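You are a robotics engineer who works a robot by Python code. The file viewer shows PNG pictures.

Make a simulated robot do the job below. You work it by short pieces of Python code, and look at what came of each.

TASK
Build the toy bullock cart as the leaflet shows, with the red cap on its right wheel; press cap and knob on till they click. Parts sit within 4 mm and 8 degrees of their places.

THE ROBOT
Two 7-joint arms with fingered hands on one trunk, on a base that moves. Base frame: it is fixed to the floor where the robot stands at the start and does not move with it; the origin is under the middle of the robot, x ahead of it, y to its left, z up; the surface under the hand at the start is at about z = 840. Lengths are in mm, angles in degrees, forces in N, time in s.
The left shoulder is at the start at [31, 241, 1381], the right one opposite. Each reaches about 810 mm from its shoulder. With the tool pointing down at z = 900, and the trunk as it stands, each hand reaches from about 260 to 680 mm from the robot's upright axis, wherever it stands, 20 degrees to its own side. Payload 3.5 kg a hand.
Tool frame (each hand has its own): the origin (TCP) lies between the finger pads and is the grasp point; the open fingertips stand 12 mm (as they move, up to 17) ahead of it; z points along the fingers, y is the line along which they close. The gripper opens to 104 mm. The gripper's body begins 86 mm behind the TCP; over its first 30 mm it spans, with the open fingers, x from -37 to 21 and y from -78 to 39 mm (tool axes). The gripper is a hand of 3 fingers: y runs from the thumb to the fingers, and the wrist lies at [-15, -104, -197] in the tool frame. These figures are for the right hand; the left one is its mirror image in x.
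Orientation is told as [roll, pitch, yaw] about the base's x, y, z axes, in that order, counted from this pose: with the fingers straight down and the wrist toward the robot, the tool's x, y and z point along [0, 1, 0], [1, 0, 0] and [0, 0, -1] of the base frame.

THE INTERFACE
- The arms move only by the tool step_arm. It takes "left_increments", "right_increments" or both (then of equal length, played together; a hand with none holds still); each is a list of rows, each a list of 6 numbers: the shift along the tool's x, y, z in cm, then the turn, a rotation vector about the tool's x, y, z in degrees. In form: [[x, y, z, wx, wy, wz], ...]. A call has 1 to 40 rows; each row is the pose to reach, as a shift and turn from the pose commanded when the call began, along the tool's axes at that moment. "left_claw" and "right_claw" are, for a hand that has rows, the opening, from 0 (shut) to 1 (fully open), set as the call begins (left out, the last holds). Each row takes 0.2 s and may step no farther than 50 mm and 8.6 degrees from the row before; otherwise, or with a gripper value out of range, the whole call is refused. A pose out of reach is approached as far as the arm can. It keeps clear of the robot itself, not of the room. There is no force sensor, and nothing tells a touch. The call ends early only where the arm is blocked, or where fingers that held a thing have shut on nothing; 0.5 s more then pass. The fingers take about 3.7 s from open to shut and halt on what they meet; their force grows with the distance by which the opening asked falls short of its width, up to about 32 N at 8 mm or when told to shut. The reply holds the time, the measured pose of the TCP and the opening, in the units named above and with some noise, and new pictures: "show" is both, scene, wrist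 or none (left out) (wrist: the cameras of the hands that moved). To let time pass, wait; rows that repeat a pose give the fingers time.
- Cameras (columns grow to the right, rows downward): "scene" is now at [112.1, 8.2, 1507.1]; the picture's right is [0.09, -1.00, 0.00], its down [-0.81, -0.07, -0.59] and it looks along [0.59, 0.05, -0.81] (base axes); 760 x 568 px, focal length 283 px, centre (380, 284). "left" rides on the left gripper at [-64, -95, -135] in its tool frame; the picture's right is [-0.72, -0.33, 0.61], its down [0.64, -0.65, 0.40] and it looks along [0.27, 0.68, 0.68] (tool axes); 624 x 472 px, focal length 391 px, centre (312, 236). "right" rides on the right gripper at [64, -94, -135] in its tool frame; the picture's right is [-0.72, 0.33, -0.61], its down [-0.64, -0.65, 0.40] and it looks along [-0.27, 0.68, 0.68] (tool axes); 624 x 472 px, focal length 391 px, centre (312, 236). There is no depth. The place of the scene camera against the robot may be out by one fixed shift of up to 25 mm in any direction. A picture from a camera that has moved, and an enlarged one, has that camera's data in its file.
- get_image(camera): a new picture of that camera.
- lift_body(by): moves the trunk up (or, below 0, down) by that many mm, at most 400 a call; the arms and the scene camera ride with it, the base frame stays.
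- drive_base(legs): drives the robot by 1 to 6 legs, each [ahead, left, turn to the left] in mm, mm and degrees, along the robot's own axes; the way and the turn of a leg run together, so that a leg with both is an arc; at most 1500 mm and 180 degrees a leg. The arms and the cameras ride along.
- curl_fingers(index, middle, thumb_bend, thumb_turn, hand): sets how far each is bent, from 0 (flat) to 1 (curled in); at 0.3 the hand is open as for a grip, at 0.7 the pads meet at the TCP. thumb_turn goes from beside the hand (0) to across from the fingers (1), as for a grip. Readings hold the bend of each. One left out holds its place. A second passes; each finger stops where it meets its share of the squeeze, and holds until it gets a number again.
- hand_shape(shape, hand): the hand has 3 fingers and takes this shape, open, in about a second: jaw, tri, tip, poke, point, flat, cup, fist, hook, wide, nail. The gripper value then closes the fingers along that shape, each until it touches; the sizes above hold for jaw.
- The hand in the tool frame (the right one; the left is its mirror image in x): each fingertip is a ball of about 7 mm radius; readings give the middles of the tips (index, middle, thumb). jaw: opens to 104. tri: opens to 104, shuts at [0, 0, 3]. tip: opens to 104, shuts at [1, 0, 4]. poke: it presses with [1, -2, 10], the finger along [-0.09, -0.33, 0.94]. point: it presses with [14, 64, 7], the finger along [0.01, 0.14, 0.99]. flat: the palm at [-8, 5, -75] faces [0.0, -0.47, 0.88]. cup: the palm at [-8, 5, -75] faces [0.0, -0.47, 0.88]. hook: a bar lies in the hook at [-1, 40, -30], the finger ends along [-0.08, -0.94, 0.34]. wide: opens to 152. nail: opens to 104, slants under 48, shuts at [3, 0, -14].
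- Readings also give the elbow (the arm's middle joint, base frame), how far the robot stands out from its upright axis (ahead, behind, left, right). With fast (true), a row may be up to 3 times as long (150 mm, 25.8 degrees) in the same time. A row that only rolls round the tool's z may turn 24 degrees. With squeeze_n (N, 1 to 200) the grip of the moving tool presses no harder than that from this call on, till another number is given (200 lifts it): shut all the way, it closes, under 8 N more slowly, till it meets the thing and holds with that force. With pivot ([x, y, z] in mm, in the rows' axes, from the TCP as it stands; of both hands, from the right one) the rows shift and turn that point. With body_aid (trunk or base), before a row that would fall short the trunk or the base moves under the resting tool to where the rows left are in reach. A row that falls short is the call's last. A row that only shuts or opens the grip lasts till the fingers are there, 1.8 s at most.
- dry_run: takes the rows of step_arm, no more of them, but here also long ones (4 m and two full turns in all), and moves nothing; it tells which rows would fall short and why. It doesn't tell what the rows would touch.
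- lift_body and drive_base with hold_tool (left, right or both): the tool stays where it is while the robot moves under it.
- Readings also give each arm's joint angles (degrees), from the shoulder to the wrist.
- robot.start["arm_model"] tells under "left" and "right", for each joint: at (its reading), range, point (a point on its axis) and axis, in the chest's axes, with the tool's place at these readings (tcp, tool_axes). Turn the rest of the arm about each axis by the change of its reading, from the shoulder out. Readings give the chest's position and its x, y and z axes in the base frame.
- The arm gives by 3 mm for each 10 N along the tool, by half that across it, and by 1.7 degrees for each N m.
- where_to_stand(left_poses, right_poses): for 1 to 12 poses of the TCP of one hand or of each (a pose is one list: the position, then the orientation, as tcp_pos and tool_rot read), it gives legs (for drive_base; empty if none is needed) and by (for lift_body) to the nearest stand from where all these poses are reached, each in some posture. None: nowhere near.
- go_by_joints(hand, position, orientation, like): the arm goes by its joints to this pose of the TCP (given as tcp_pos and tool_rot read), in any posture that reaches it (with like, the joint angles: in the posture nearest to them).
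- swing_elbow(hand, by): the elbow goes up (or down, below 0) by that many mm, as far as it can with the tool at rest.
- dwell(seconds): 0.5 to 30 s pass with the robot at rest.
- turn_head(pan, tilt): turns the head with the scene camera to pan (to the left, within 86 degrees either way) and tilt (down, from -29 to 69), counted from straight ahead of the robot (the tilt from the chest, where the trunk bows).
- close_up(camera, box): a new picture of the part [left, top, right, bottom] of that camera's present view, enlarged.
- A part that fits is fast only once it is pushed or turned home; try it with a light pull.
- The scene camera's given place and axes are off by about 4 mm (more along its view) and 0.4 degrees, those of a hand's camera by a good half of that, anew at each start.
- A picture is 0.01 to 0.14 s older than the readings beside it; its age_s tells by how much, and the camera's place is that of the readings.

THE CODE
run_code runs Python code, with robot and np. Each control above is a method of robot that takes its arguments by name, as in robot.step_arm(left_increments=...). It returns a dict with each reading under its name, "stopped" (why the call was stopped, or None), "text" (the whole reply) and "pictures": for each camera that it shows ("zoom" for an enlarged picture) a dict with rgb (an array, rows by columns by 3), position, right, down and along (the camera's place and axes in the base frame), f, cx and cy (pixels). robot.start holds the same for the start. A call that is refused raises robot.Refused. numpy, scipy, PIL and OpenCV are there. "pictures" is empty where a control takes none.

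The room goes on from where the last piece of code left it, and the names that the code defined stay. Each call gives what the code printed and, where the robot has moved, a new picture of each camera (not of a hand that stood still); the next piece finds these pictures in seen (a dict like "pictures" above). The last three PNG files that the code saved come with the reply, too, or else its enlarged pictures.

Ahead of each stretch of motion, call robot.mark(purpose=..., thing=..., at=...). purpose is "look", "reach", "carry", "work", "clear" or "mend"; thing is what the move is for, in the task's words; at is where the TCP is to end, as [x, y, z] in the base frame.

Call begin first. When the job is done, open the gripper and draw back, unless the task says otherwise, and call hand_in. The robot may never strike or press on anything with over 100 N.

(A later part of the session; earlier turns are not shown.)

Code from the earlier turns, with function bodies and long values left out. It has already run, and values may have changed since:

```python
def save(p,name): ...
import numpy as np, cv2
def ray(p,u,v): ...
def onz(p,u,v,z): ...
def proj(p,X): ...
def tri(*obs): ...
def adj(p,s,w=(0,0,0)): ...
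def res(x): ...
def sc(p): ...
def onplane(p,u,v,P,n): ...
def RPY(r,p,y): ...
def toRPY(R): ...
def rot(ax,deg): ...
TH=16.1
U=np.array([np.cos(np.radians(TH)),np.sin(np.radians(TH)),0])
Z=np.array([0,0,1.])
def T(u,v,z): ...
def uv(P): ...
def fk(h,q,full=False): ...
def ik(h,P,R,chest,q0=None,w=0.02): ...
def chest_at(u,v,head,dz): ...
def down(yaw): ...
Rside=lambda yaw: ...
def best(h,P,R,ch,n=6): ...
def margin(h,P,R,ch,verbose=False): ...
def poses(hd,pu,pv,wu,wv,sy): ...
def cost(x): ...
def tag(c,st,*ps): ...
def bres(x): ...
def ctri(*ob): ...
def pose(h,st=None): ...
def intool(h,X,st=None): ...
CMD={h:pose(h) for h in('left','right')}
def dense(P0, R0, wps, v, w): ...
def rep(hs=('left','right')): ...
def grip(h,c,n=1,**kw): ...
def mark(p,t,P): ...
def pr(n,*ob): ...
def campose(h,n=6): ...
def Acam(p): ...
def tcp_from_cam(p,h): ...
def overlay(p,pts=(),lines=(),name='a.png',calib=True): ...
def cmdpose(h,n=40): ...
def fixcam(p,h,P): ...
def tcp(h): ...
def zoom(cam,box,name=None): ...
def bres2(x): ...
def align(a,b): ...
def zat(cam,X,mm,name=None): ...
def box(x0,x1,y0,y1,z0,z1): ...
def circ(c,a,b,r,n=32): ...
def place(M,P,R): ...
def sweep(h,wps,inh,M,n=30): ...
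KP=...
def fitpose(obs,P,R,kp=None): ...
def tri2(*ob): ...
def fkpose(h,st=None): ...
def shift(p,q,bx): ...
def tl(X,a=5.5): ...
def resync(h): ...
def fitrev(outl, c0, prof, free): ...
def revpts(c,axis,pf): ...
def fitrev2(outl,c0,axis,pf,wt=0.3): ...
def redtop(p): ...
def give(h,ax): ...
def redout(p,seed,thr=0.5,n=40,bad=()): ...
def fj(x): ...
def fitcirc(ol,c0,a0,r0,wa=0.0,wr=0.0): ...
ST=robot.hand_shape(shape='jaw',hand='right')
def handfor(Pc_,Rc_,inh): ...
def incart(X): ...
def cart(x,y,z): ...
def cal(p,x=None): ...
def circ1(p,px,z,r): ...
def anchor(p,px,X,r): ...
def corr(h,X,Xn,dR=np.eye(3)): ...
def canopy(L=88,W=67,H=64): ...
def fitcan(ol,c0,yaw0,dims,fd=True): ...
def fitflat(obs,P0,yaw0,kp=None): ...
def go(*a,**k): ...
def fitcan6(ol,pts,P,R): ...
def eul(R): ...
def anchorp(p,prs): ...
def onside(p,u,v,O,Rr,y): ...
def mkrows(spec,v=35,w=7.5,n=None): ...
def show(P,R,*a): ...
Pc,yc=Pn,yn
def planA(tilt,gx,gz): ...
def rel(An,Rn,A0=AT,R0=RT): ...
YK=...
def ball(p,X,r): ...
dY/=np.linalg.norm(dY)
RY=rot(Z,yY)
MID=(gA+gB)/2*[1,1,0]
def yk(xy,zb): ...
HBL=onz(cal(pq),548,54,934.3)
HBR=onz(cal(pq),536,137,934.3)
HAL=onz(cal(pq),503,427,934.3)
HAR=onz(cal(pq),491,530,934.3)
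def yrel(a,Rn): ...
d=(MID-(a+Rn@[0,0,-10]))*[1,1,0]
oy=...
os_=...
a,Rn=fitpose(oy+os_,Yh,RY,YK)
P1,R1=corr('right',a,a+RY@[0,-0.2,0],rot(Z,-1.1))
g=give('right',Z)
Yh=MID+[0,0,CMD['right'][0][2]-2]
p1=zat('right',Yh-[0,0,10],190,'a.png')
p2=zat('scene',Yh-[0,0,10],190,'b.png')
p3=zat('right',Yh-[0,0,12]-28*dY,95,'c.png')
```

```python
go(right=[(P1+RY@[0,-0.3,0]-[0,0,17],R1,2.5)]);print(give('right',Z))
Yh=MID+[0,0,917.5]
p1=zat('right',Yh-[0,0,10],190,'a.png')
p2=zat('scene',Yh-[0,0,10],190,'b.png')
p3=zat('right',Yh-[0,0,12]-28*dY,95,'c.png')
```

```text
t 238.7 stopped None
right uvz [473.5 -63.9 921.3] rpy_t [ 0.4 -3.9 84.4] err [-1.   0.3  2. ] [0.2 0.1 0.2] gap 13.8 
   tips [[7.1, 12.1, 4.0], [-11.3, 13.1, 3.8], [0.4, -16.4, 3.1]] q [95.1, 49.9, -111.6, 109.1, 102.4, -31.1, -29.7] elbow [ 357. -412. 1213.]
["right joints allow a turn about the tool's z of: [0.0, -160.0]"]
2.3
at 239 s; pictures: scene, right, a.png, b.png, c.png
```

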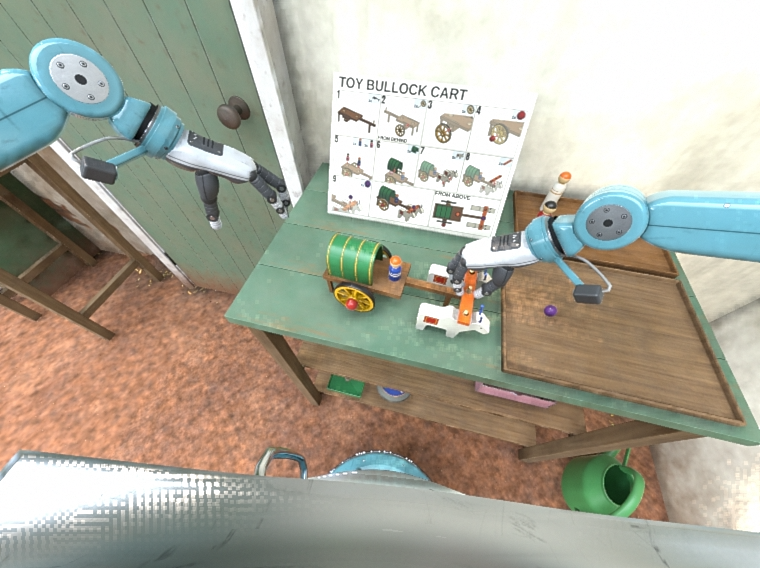

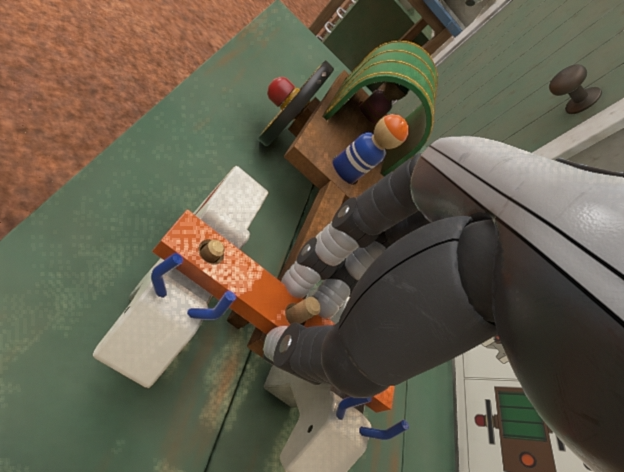

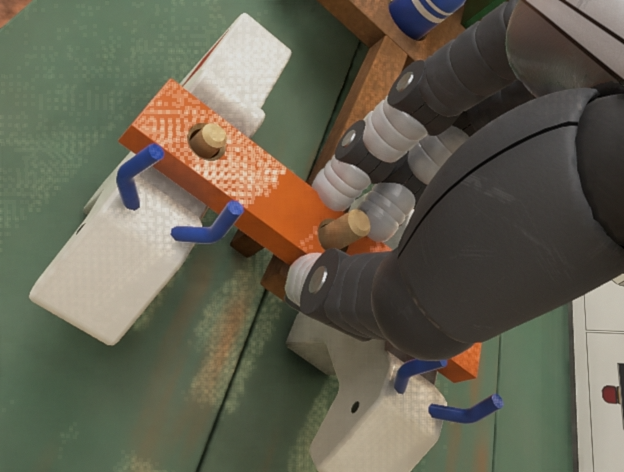

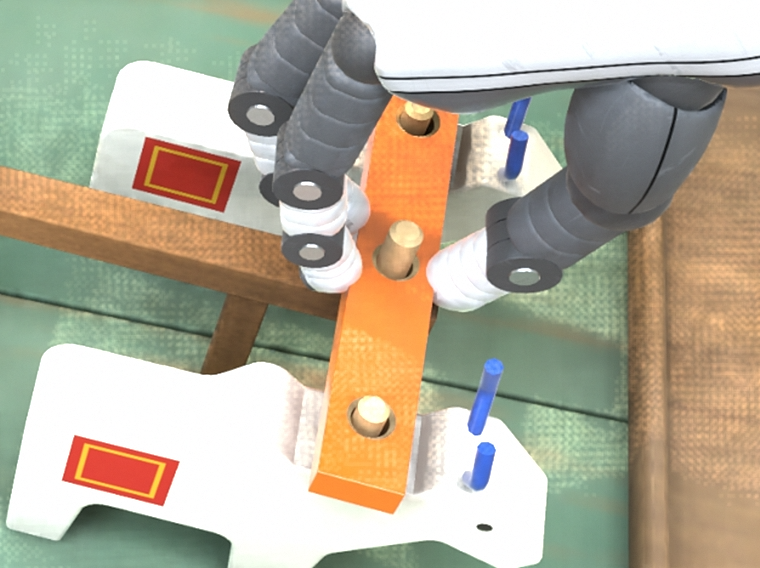

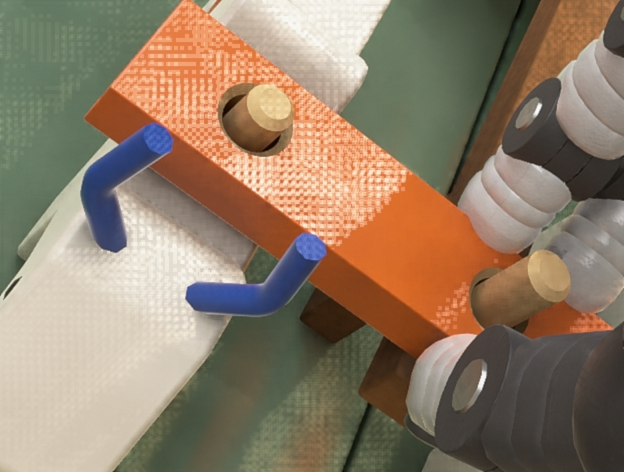

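```python
anchorp(p2,[(HBR,519,138),(HAL,494,367),(HAR,485,451)])
anchorp(p1,[(HBL,497,402),(HAL,236,207),(HAR,156,152)]);p3['bias']=p1['bias']
oy=[('nl',p1,171,79),('nrb',p1,118,141),('frb',p1,453,382),('nr',p3,110,88),('nrb',p3,84,118)]
os_=[('hn',p2,371,418),('nl',p2,317,472),('nr',p2,406,493),('nlb',p2,309,491),('nrb',p2,394,513)]
a,Rn=fitpose(oy+os_,Yh,RY,YK);yrel(a,Rn);print(uv(a))
for nm,x,y in(('pole',(359,222),(407,233)),('A',(214,137),(373,408))): pr(nm,(p1,*x),(p2,*y))
KN=T(511.3,-239.6,855.8)
pk=zat('scene',KN,70,'a.png')
pL=zoom('scene',[325,175,385,220],'b.png')
pL2=zoom('scene',[370,180,432,226],'c.png')
```

```text
scene bias [-1.5  0.7  1.6] [0.4, 0.4, 0.2]
right bias [-1.1 -1.4  1. ] [0.2, 0.4, 0.2]
res [0.4 0.3 0.  0.6 0.3 0.1 0.3 0.4 0.4 0.5]
rot [-0.4  0.2  0.2]
A [ -0.7  -0.7 -13.1]  P [ -7.4  -1.7 -21.2]  B [ -1.8  -0.3 -13.4]  
[472.4  -66.29 919.04]
pole base [472.2  67.6 931.1] uvz [472.4 -66.  931.1] [0.2, 0.2]
A base [427.6  58.1 922.1] uvz [426.9 -62.7 922.1] [0.4, 0.4]
at 239 s; pictures: a.png, b.png, c.png
```

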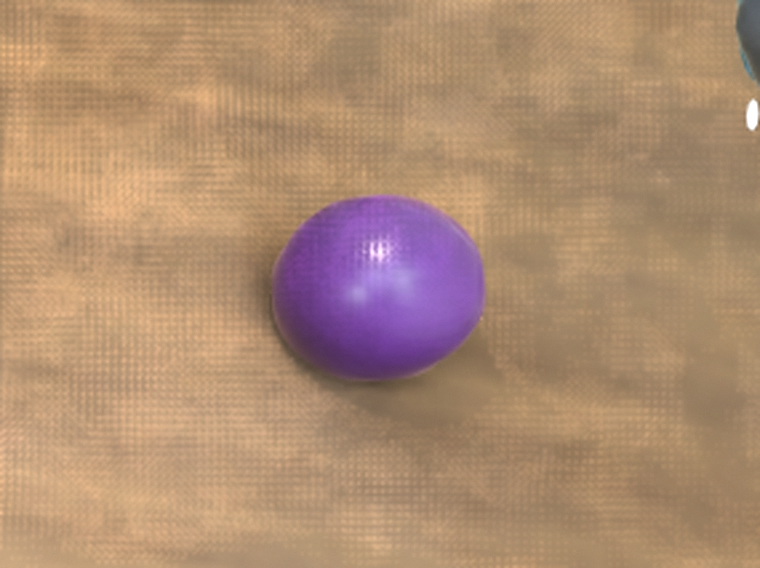

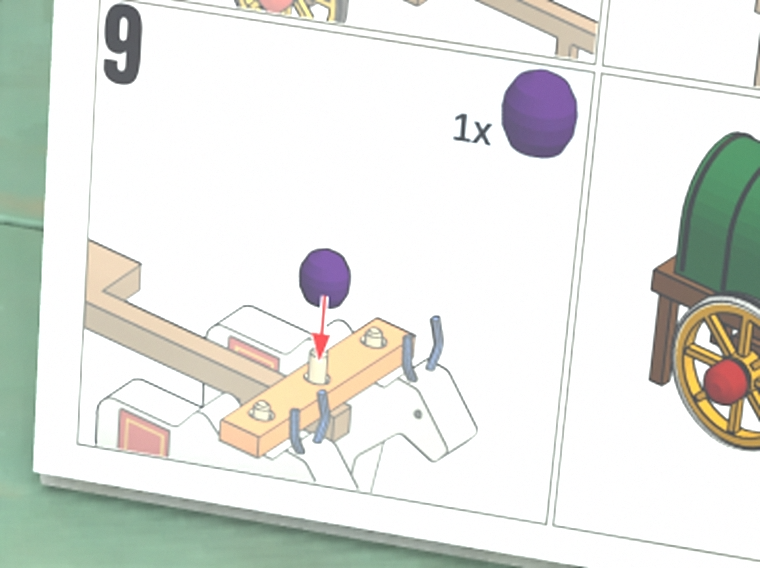

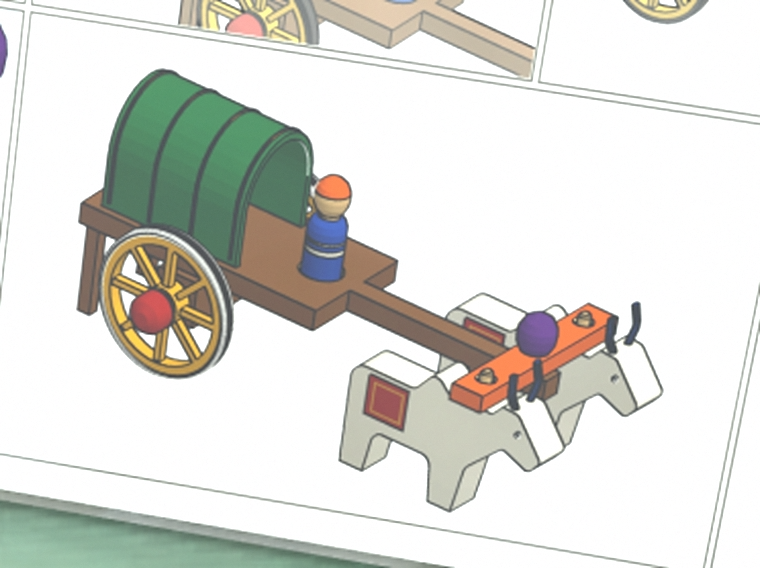

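```python
P,R=CMD['right']
Rk=down(92);Pk=KN+Rk@[2,-0.5,0]+[0,0,3.5]
w1=[(P+[0,0,1.5],R,2),(P+[0,0,2.5],R,2),(P+[0,0,4],R,2),(P+[0,0,12],R,8),(P+[0,0,36],R,13)]
w2=[(T(490,-135,956),down(88),28),(Pk+T(-3,16,62),Rk,32),(Pk+[0,0,42],Rk,24),(Pk+[0,0,26],Rk,16)]
r=go(right=w1+w2+[(Pk,Rk)],dry=True)
if 'every row is in reach' in r['text']:
    mark('clear','yoke',w1[-1][0])
    go(right=w1,rc=0.33)
    mark('reach','purple knob',Pk)
    go(right=w2)
    p1=zat('right',KN,70,'a.png')
    p2=zat('scene',KN+[0,0,8],100,'b.png')
    pq2=zat('scene',T(474,-66,920),150,'c.png')
```

```text
15 rows: every row is in reach
right fingertips at the last pose, as now bent (base frame): [[545.0, -80.0, 856.0], [562.0, -73.0, 856.0], [561.0, -105.0, 857.0]]
t 240.2 stopped None
right uvz [474.4 -62.5 955.8] rpy_t [ 0.4 -3.9 84.3] err [-0.2  1.7  0.5] [0.2 0.1 0.1] gap 32.3 
   tips [[7.4, 23.8, 4.4], [-10.5, 23.8, 4.1], [-0.1, -26.4, 3.7]] q [98.6, 51.3, -109.4, 111.6, 103.5, -34.9, -27.2] elbow [ 355. -418. 1228.]
["right joints allow a turn about the tool's z of: [10.0, -170.0]"]
t 242.5 stopped None
right uvz [ 508.2 -240.6  887. ] rpy_t [-0.2 -0.2 91.9] err [-1.1 -0.4  1.7] [ 0.2 -0.2 -0.1] gap 32.3 
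   tips [[7.4, 23.8, 4.4], [-10.5, 23.8, 4.1], [-0.2, -25.2, 3.2]] q [87.3, 64.7, -105.8, 90.7, 125.8, -51.2, -78.4] elbow [ 301. -465. 1198.]
["right joints allow a turn about the tool's z of: [30.0, -130.0]"]
at 243 s; pictures: scene, right, a.png, b.png, c.png
```

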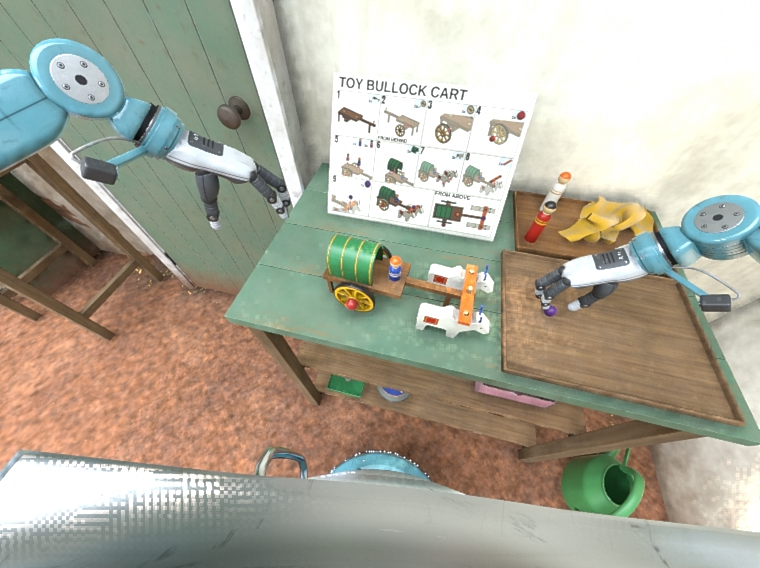

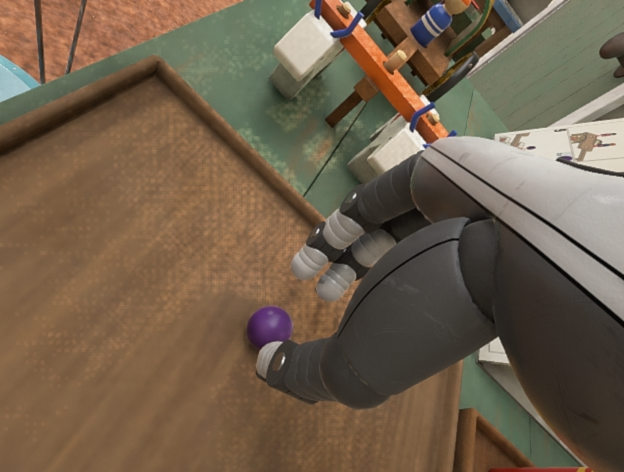

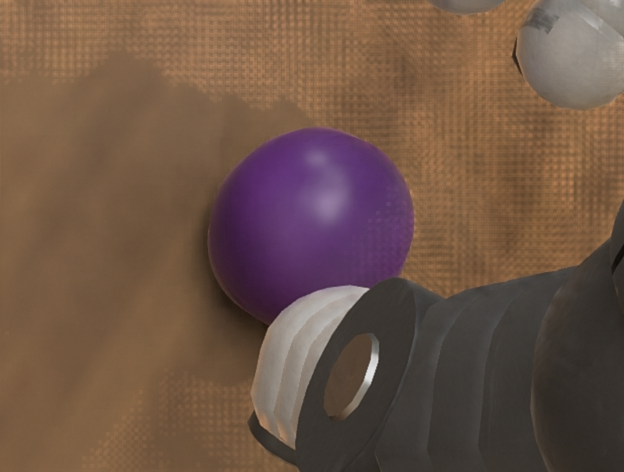

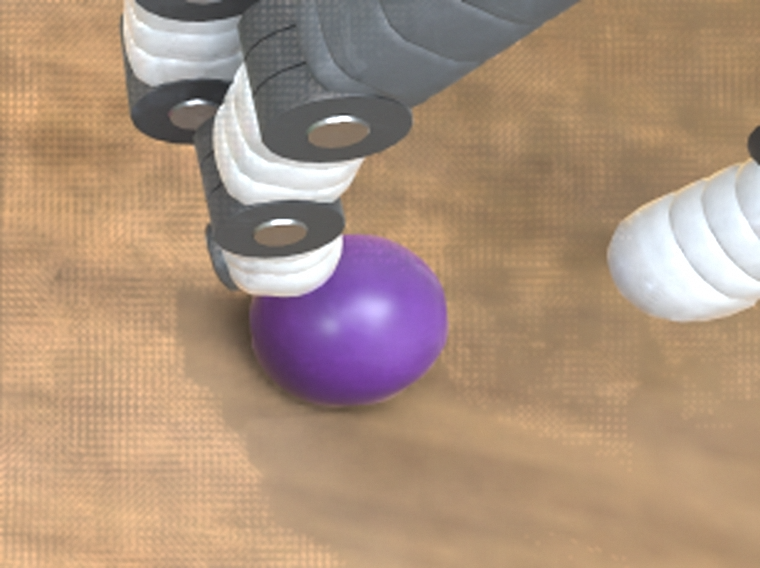

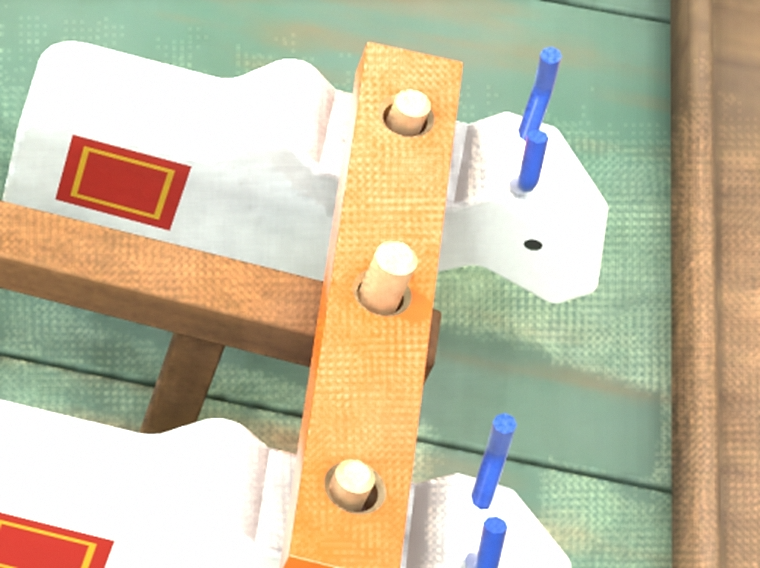

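```python
import cv2
ok=[(272,292),(277,260),(296,229),(325,206),(355,197),(385,195),(420,202),(455,220),(477,246),(485,285),(480,318),(458,348),(420,372),(370,381),(330,376),(298,357),(278,328)]
o1=[(208,238),(212,205),(226,177),(250,154),(282,135),(312,127),(345,131),(378,147),(402,175),(413,210),(412,245),(403,272),(262,322),(235,302),(215,272)]
prof=[(7,844.7),(9.8,848.5),(11,853),(11,857),(9.7,862),(6,866.5),(0.5,868)]
c,pf=fitrev([(pk,ok),(p1,o1)],KN,prof,[(0,0),(1,0),(2,0),(3,0),(4,0),(5,1),(6,1)])
print(uv(c))
pn=zoom('right',[300,0,460,121],'a.png')
overlay(p1,[],[x for x in revpts(c,Z,pf)],'b.png')
overlay(pk,[],[x for x in revpts(c,Z,pf)],'c.png')
print(uv(tcp('right')),uv(fkpose('right')[0]),uv(CMD['right'][0]))
```

```text
res 0.37 [[6.5, 844.7], [8.9, 848.5], [10.6, 853.0], [11.0, 857.0], [9.9, 862.0], [6.0, 866.8], [0.5, 868.0]]
[ 510.62 -239.04    0.  ]
[ 508.38 -240.55  886.02] [ 507.43 -240.94  886.75] [ 509.32 -240.17  885.3 ]
at 243 s; pictures: a.png, b.png, c.png
```

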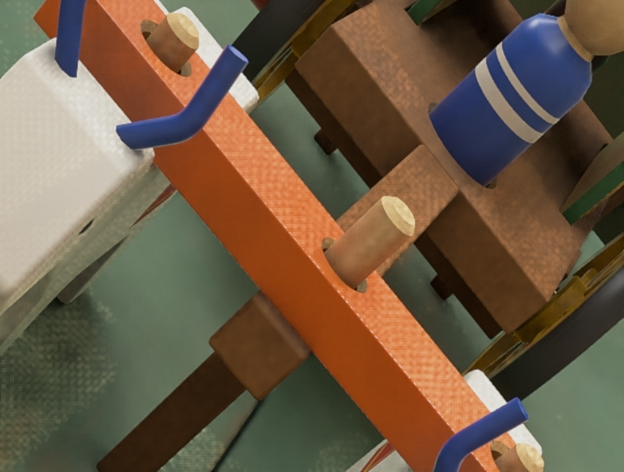

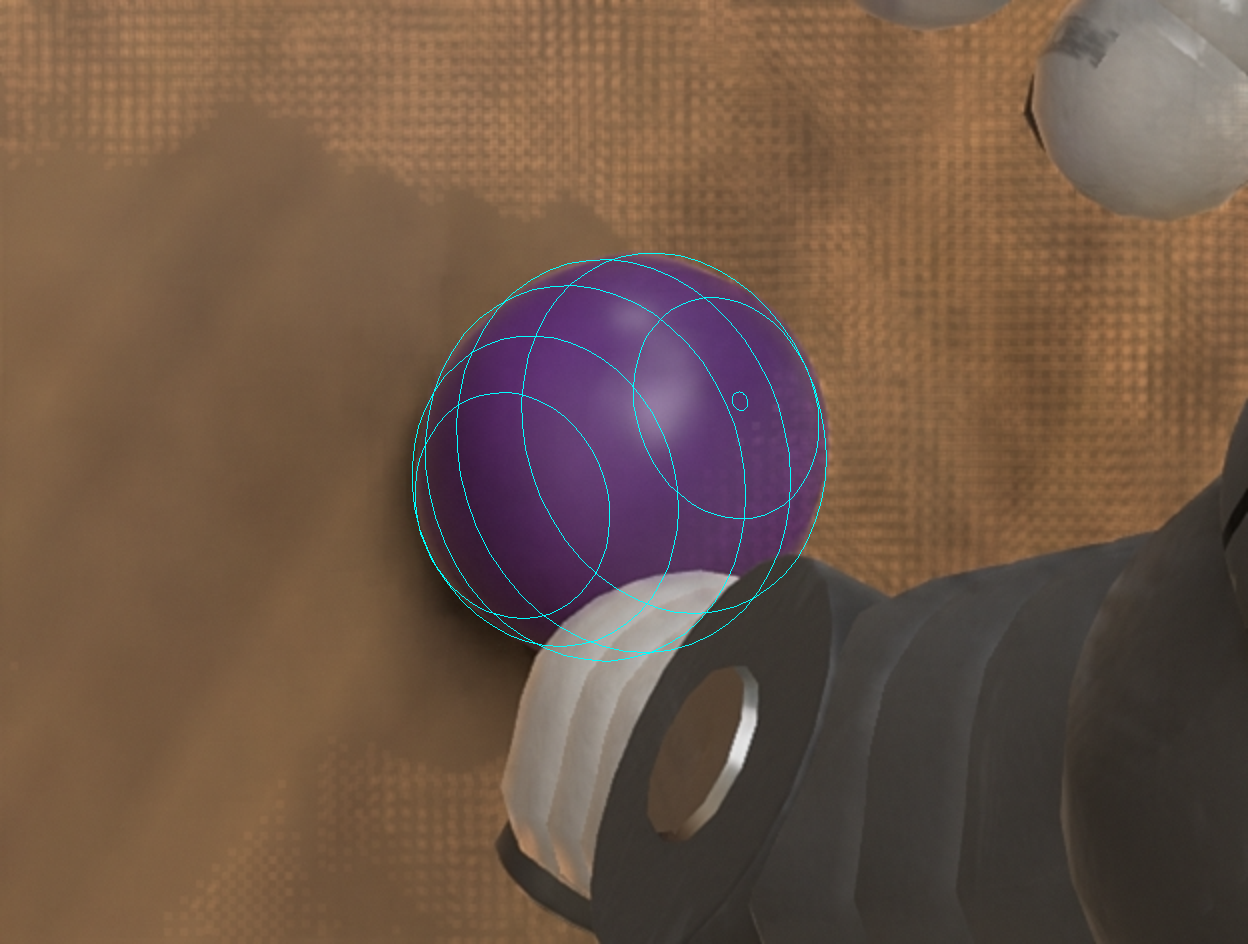

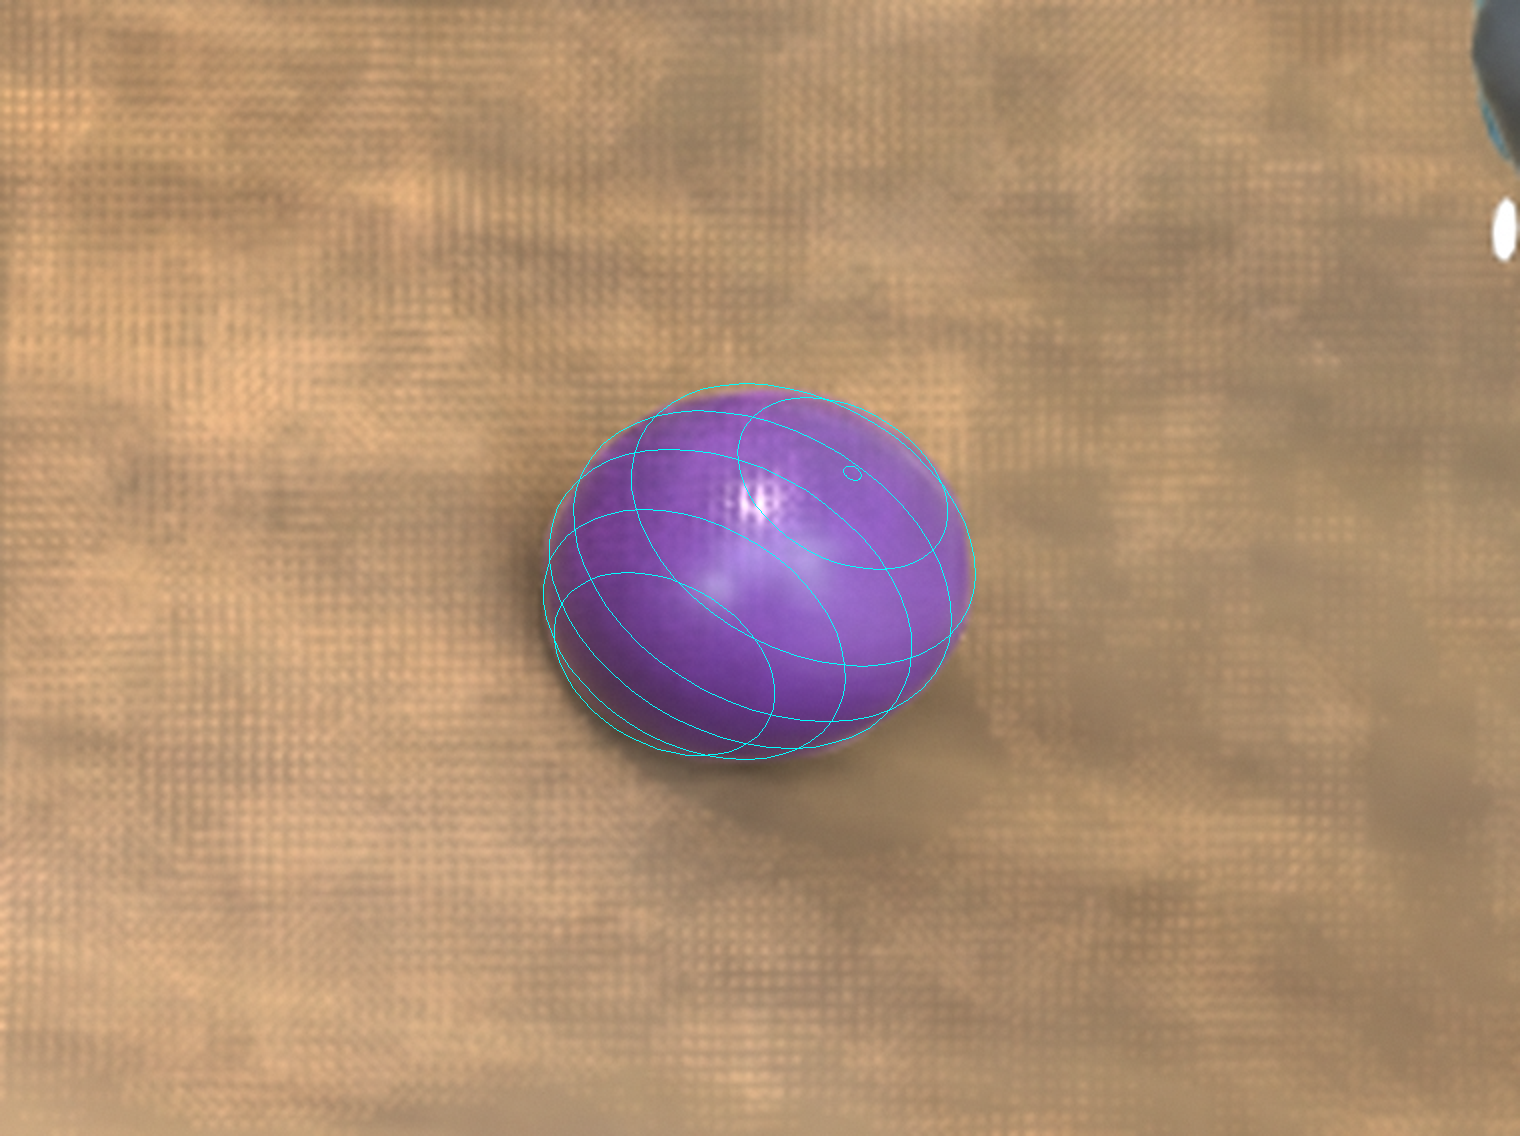

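```python
KPF=pf-[0,844.7]
c2,_=fitrev([(p1,o1)],KN,pf,[]);print(uv(c2))
K0=(c+c2)/2+[0,0,844.7]
Rk=rot(U,2.0)@down(92)
Pk=K0+[0,0,12.3]-Rk@[-1.8,0.35,3.75]+T(0.4,0.1,-1.0)
show(Pk,Rk)
mark('reach','purple knob',Pk)
go(right=[(Pk+[0,0,16],Rk,10),(Pk,Rk,6)])
p1=zat('right',K0+[0,0,12],70,'a.png')
p2=zat('scene',K0+[0,0,12],100,'b.png')
print(uv(tcp('right')),uv(fkpose('right')[0]),uv(CMD['right'][0]))
```

```text
res 0.21 [[6.5, 844.7], [8.9, 848.5], [10.6, 853.0], [11.0, 857.0], [9.9, 862.0], [6.0, 866.8], [0.5, 868.0]]
[ 510.78 -238.96    0.  ]
[ 509.3 -239.4  859.7] [-0.1 -2.  92. ] z [ 0.    0.03 -1.  ] y [-0.03  1.    0.03] ()
t 243.8 stopped None
right uvz [ 508.6 -239.4  859.8] rpy_t [-0.1 -2.1 91.9] err [-0.7  0.   0.1] [ 0.1 -0.  -0.1] gap 32.3 
   tips [[7.4, 23.8, 4.4], [-10.5, 23.8, 4.1], [-0.2, -25.2, 3.2]] q [81.9, 63.0, -104.0, 86.5, 129.4, -49.6, -84.4] elbow [ 307. -459. 1182.]
["right joints allow a turn about the tool's z of: [30.0, -130.0]"]
[ 509.02 -239.72  860.22] [ 508.73 -239.99  860.71] [ 509.31 -239.45  859.73]
at 244 s; pictures: scene, right, a.png, b.png
```

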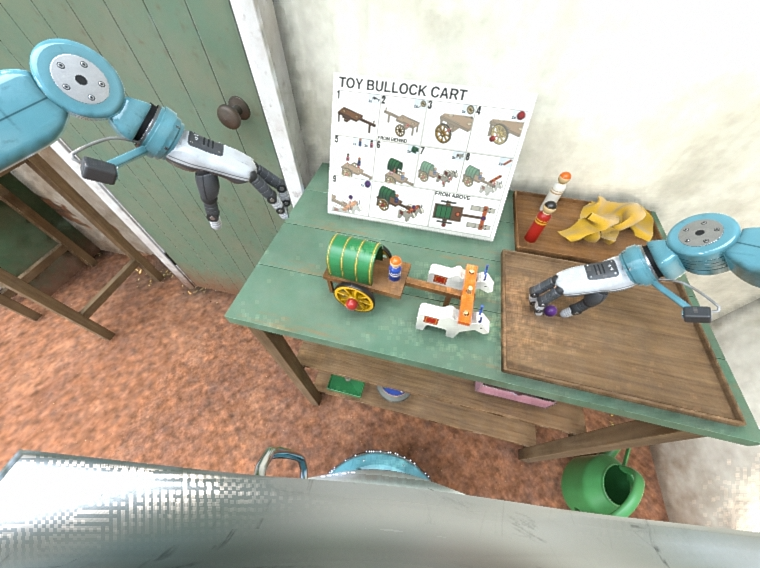

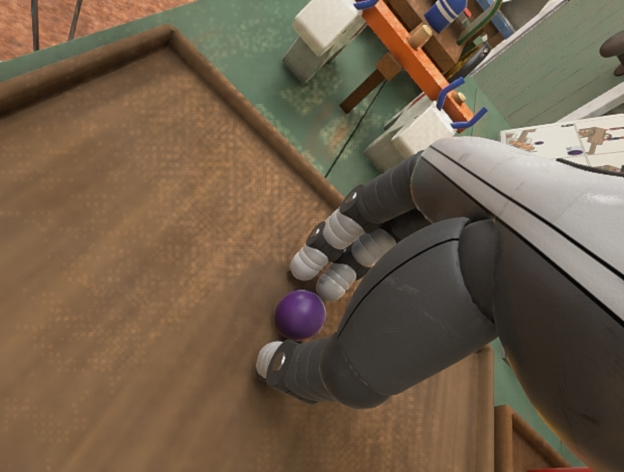

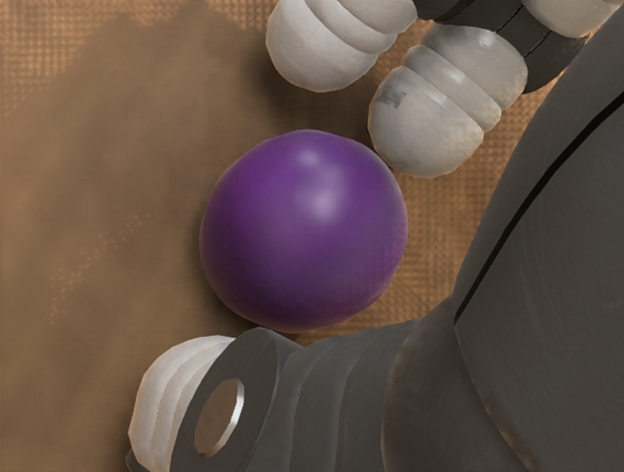

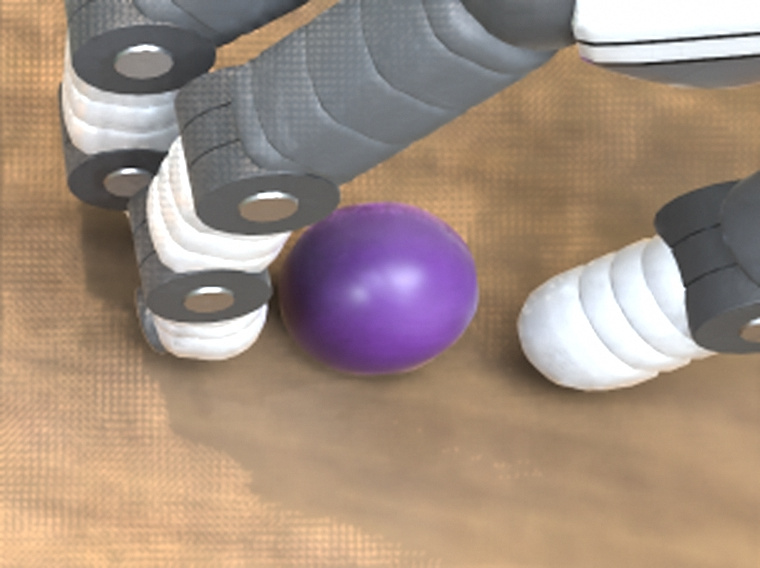

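```python
def kout(p,ex=()):
    im=cv2.GaussianBlur(p['rgb'].astype(np.float32),(0,0),1.2)
    s=(im[...,2]-im[...,1])/(im.sum(2)/3+15)
    m=(s>0.22).astype(np.uint8);m=cv2.morphologyEx(m,cv2.MORPH_OPEN,np.ones((5,5),np.uint8))
    m&=(im[...,0]>im[...,1]*1.08).astype(np.uint8)
    cs,_=cv2.findContours(m,cv2.RETR_EXTERNAL,cv2.CHAIN_APPROX_NONE);cn=max(cs,key=cv2.contourArea)
    h=cv2.convexHull(cn)[:,0].astype(float)+0.5
    ctr=h.mean(0);h=h+0.5*(h-ctr)/np.linalg.norm(h-ctr,axis=1)[:,None]
    return [tuple(x) for x in h if not any(b[0]<x[0]<b[2] and b[1]<x[1]<b[3] for b in ex)]
a1=kout(p1);a2=kout(p2,[(270,190,345,245)]);ak=kout(pk)
c,pf=fitrev([(pk,ak),(p1,a1)],KN,[(6.5,844.7),(8.9,848.5),(10.6,853),(11,857),(10.3,860),(8.8,863),(6,866.5),(0.5,868)],[(0,0),(1,0),(2,0),(3,0),(4,0),(5,0),(6,0),(6,1)]);KPF=pf-[0,844.7]
b,ax=fitrev2([(p1,a1),(p2,a2)],K0,Z,KPF,wt=0.05);print(uv(b),uv(ax))
P,R=tcp('right'),CMD['right'][1];print('centre in tool',R.T@(b+12*ax-P))
tips=[P+R@np.array(t) for t in ST['right_fingertips']]
overlay(p1,tips,[ball(p1,t,7.2) for t in tips]+revpts(b,ax,KPF),'a.png')
overlay(p2,tips,[ball(p2,t,7.2) for t in tips]+revpts(b,ax,KPF),'b.png')
pk1,pk2=p1,p2
```

```text
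res 0.91 [[4.6, 844.7], [7.6, 848.5], [10.1, 853.0], [10.7, 857.0], [10.4, 860.0], [9.1, 863.0], [8.7, 863.8], [0.5, 868.0]]
res 0.69
[ 509.12 -238.19  845.04] [ 0.1  -0.07  0.99]
centre in tool [-1.34  0.53  3.3 ]
at 244 s; pictures: a.png, b.png
```

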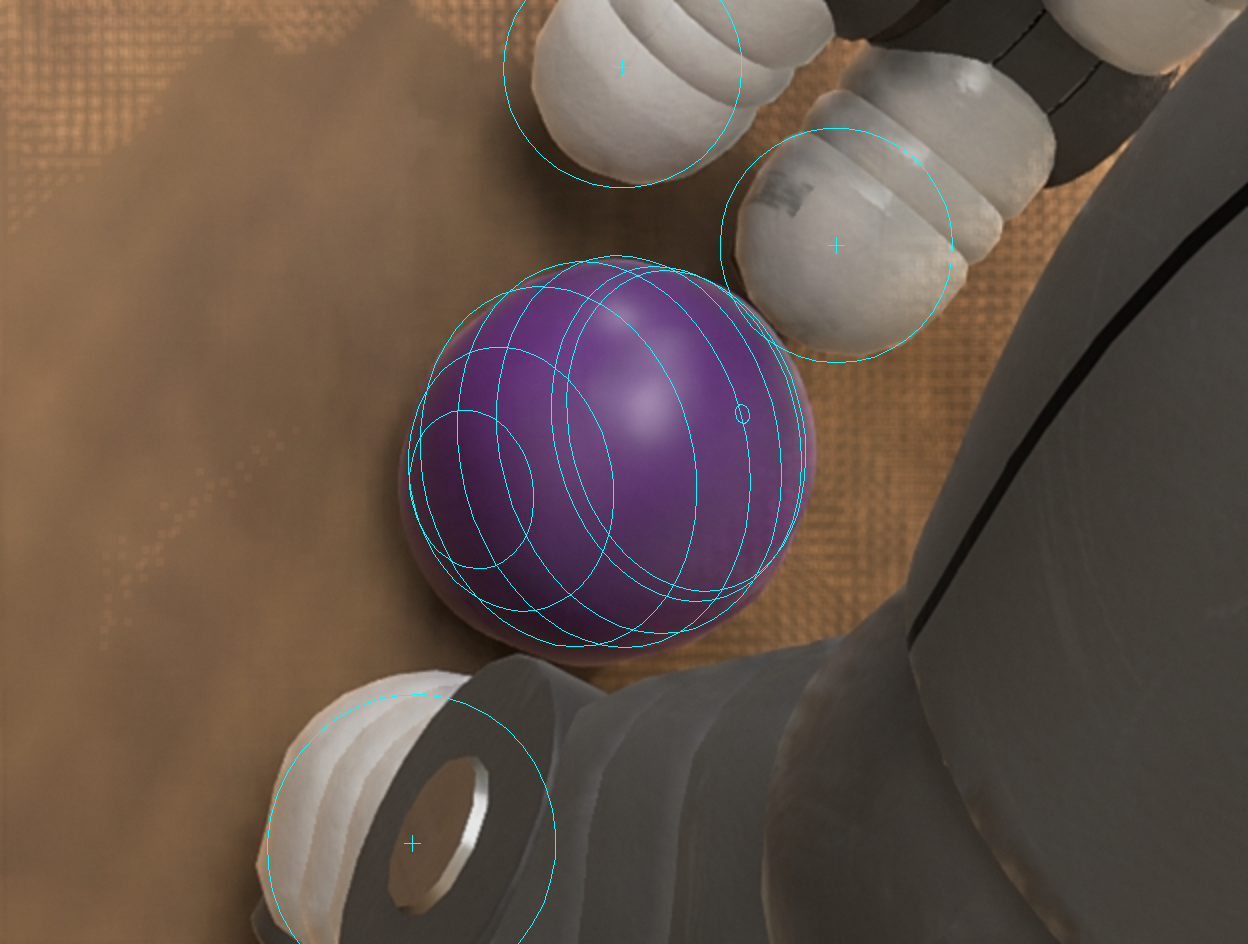

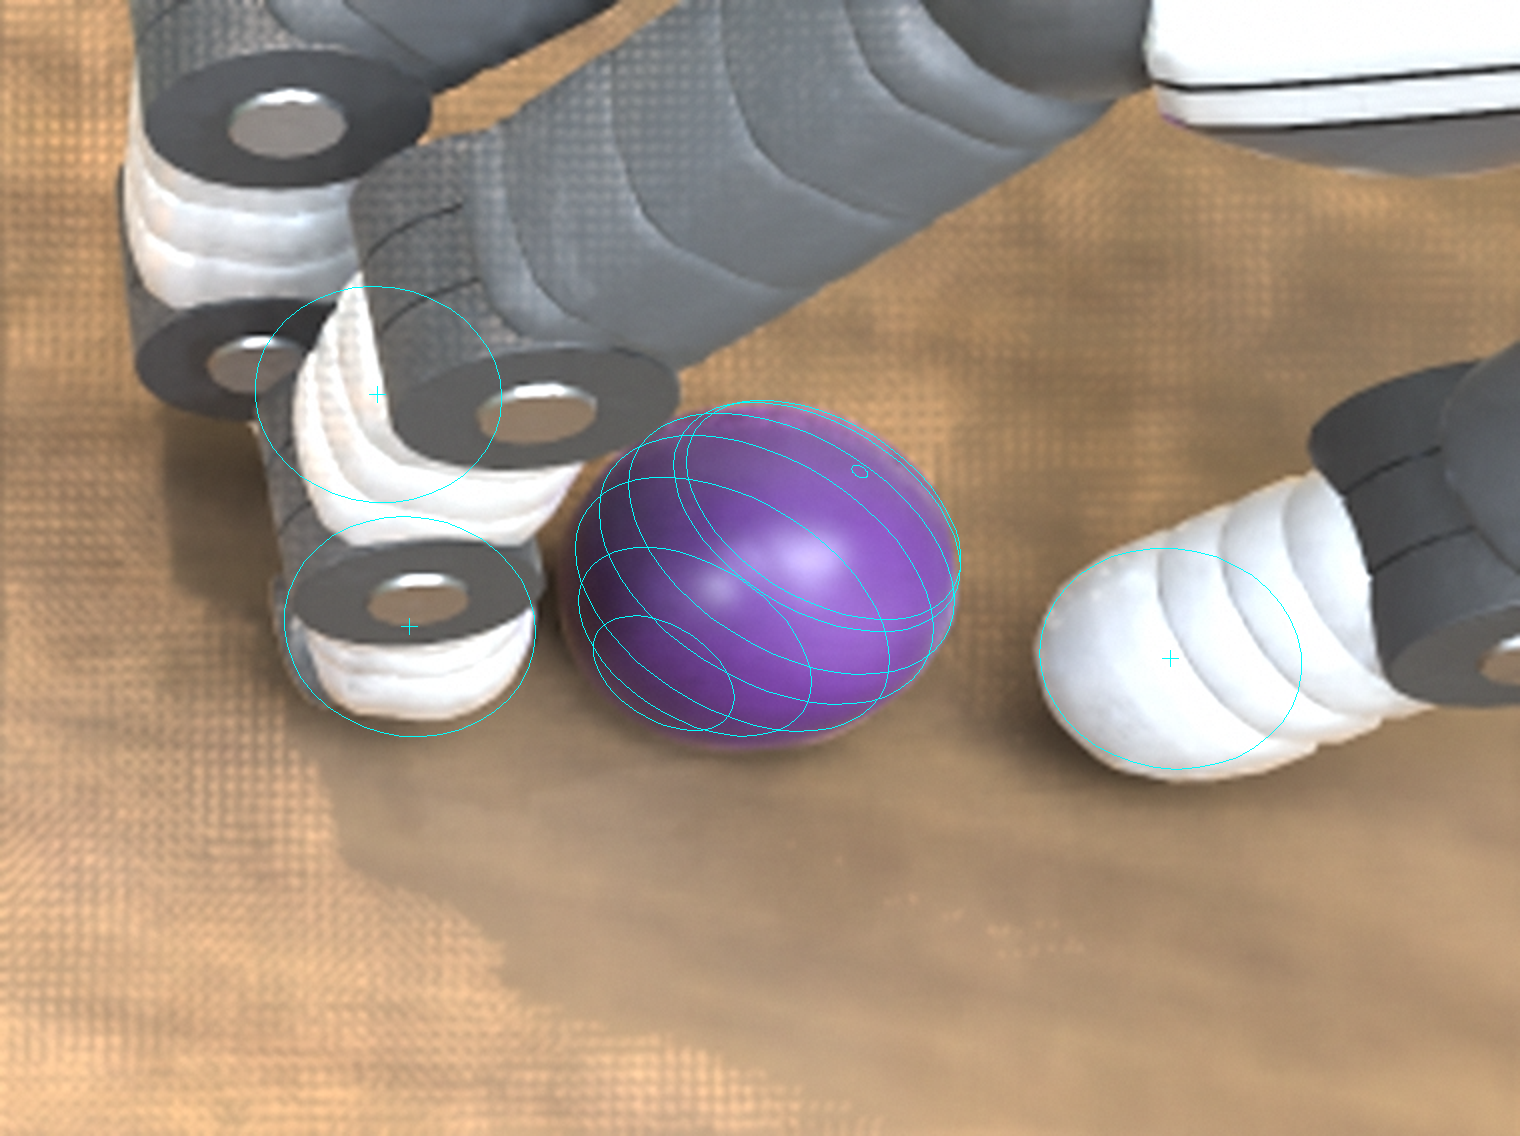

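```python
KPF=np.array([[6.5,0],[8.9,3.8],[10.6,8.3],[11,12.3],[10.5,15],[9.6,17.3],[8,20],[6,22],[0.5,23.3]])
grip('right',0.0,squeeze_n=7)
p1=zat('right',K0+[0,0,12],70,'a.png')
p2=zat('scene',K0+[0,0,12],100,'b.png')
ps2=zat('scene',cart(60,0,26),330,'c.png')
```

```text
t 245.4 stopped None
right uvz [ 508.6 -239.4  860.1] rpy_t [-0.1 -2.1 91.9] err [-0.7  0.   0.4] [ 0.1 -0.  -0.1] gap 10.2 
   tips [[5.9, 10.8, 4.5], [-10.8, 14.3, 3.7], [-0.1, -14.6, 2.6]] q [82.0, 63.0, -104.1, 86.6, 129.3, -49.6, -84.3] elbow [ 306. -465. 1183.]
["right joints allow a turn about the tool's z of: [30.0, -130.0]"]
at 245 s; pictures: scene, right, a.png, b.png, c.png
```

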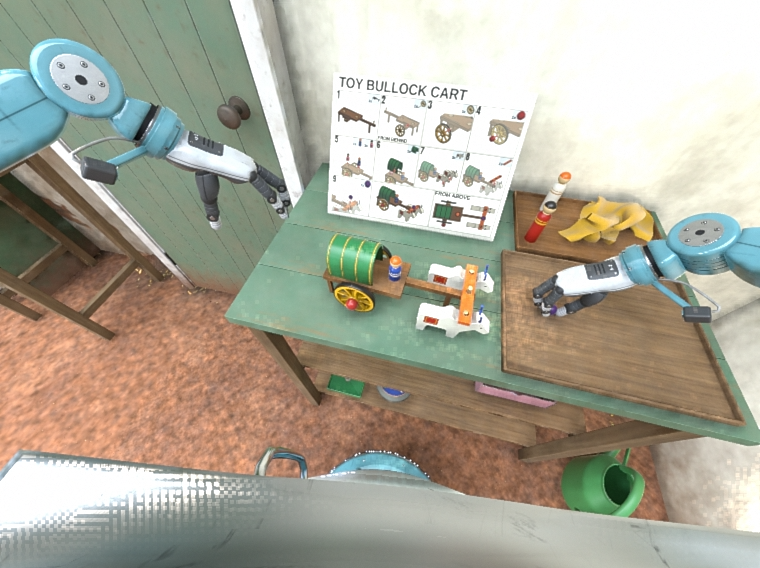

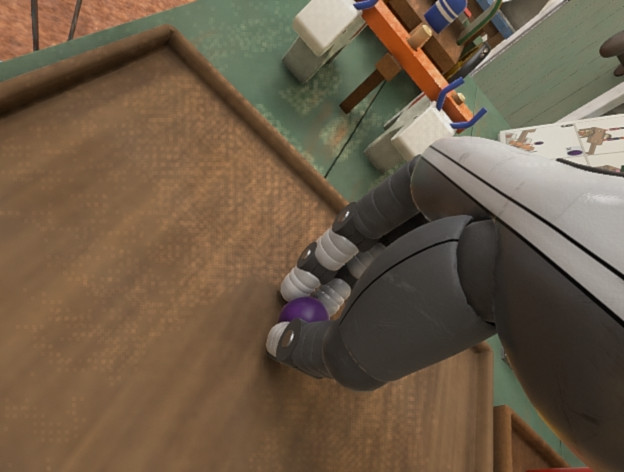

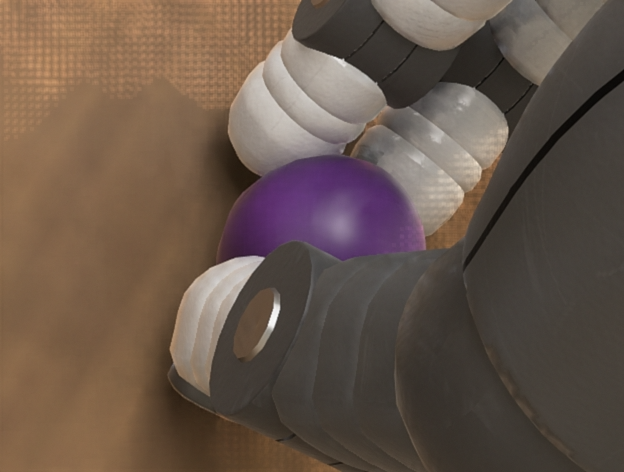

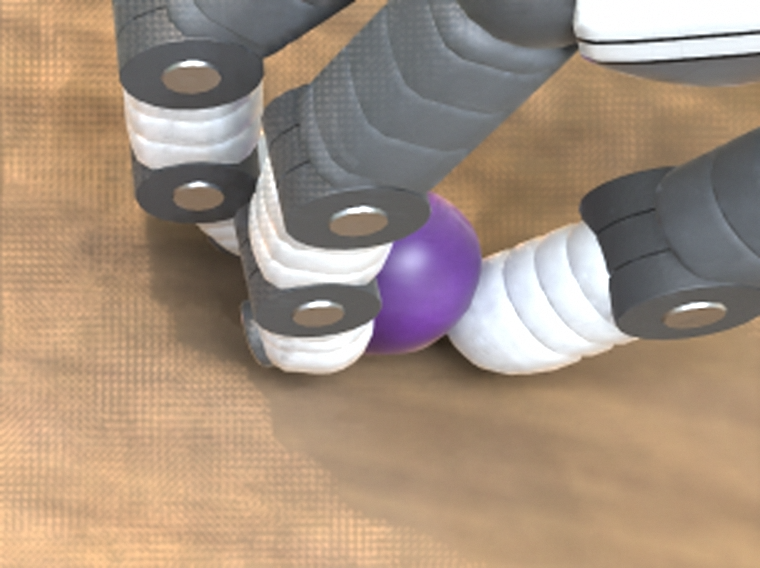

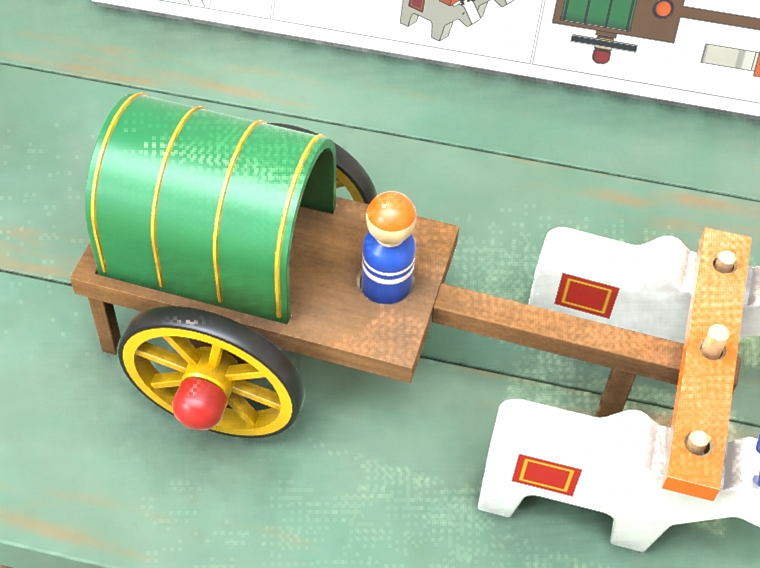

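```python
a1=[(217,255),(222,228),(236,200),(262,175),(295,159),(330,154),(362,160),(392,176),(412,200),(424,230),(425,248)]
a2=[(432,194),(455,206),(472,226),(481,255),(477,290),(463,315),(445,335),(420,349),(395,353),(370,352)]
b1=[(199,240),(204,208),(220,177),(248,151),(280,134),(305,129),(340,134),(372,149),(396,177),(408,215),(404,255),(388,290),(355,318),(320,330),(290,332),(255,323),(225,303),(205,272)]
b2=[(345,207),(380,202),(410,206),(445,222),(468,245),(479,285),(473,318),(452,347),(415,368),(372,375),(335,370),(303,352),(284,325),(280,295),(286,260)]
P,R=tcp('right'),CMD['right'][1]
for ol in([(pk1,b1),(pk2,b2)],[(p1,a1),(p2,a2)]):
  for wt in(0.02,1):
    b,ax=fitrev2(ol,K0,Z,KPF,wt=wt);print(uv(b),uv(ax),'centre in tool',R.T@(b+12*ax-P))
overlay(p1,[],revpts(b,ax,KPF),'a.png')
gP=onz(cal(pq2),397,259,930.2);print(uv(gP))
Pc,yc=fitflat([('dFLt',ps2,459,226),('dFRt',ps2,413,365),('dFRb',ps2,412,382),('dRRt',ps2,72,278),('peg',pq2,397,259)],Pc,yc);Rc=rot(Z,yc);print(uv(Pc),yc-TH)
pl=zat('left',cart(0,0,60),200,None)
def arc(x,r,zc): return [cart(x,r*np.cos(t),zc+r*np.sin(t)) for t in np.linspace(0,np.pi,30)]
L=[arc(-60,33,62),arc(29,33,62),[cart(-60,0,95),cart(29,0,95)]]
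overlay(pl,[cart(*KP[k]) for k in('dRRt','dRLt','dFRt')],L,'b.png');overlay(ps2,[],L,'c.png')
```

```text
res 0.58
[ 510.72 -238.47  844.94] [ 0.   -0.05  1.  ] centre in tool [-1.88  0.41  3.34]
res 0.6
[ 510.73 -238.96  844.92] [ 0. -0.  1.] centre in tool [-1.89  0.5   3.36]
res 0.37
[ 514.04 -240.85  844.8 ] [-0.01  0.08  1.  ] centre in tool [-4.99 -0.51  3.48]
res 0.37
[ 513.84 -239.82  844.79] [-0.  0.  1.] centre in tool [-4.96 -0.45  3.45]
[473.15 -66.71 930.2 ]
res [0.8 1.2 0.3 1.4 0.9]
[489.66 132.64 881.  ] 265.50101063673935
at 245 s; pictures: a.png, b.png, c.png
```

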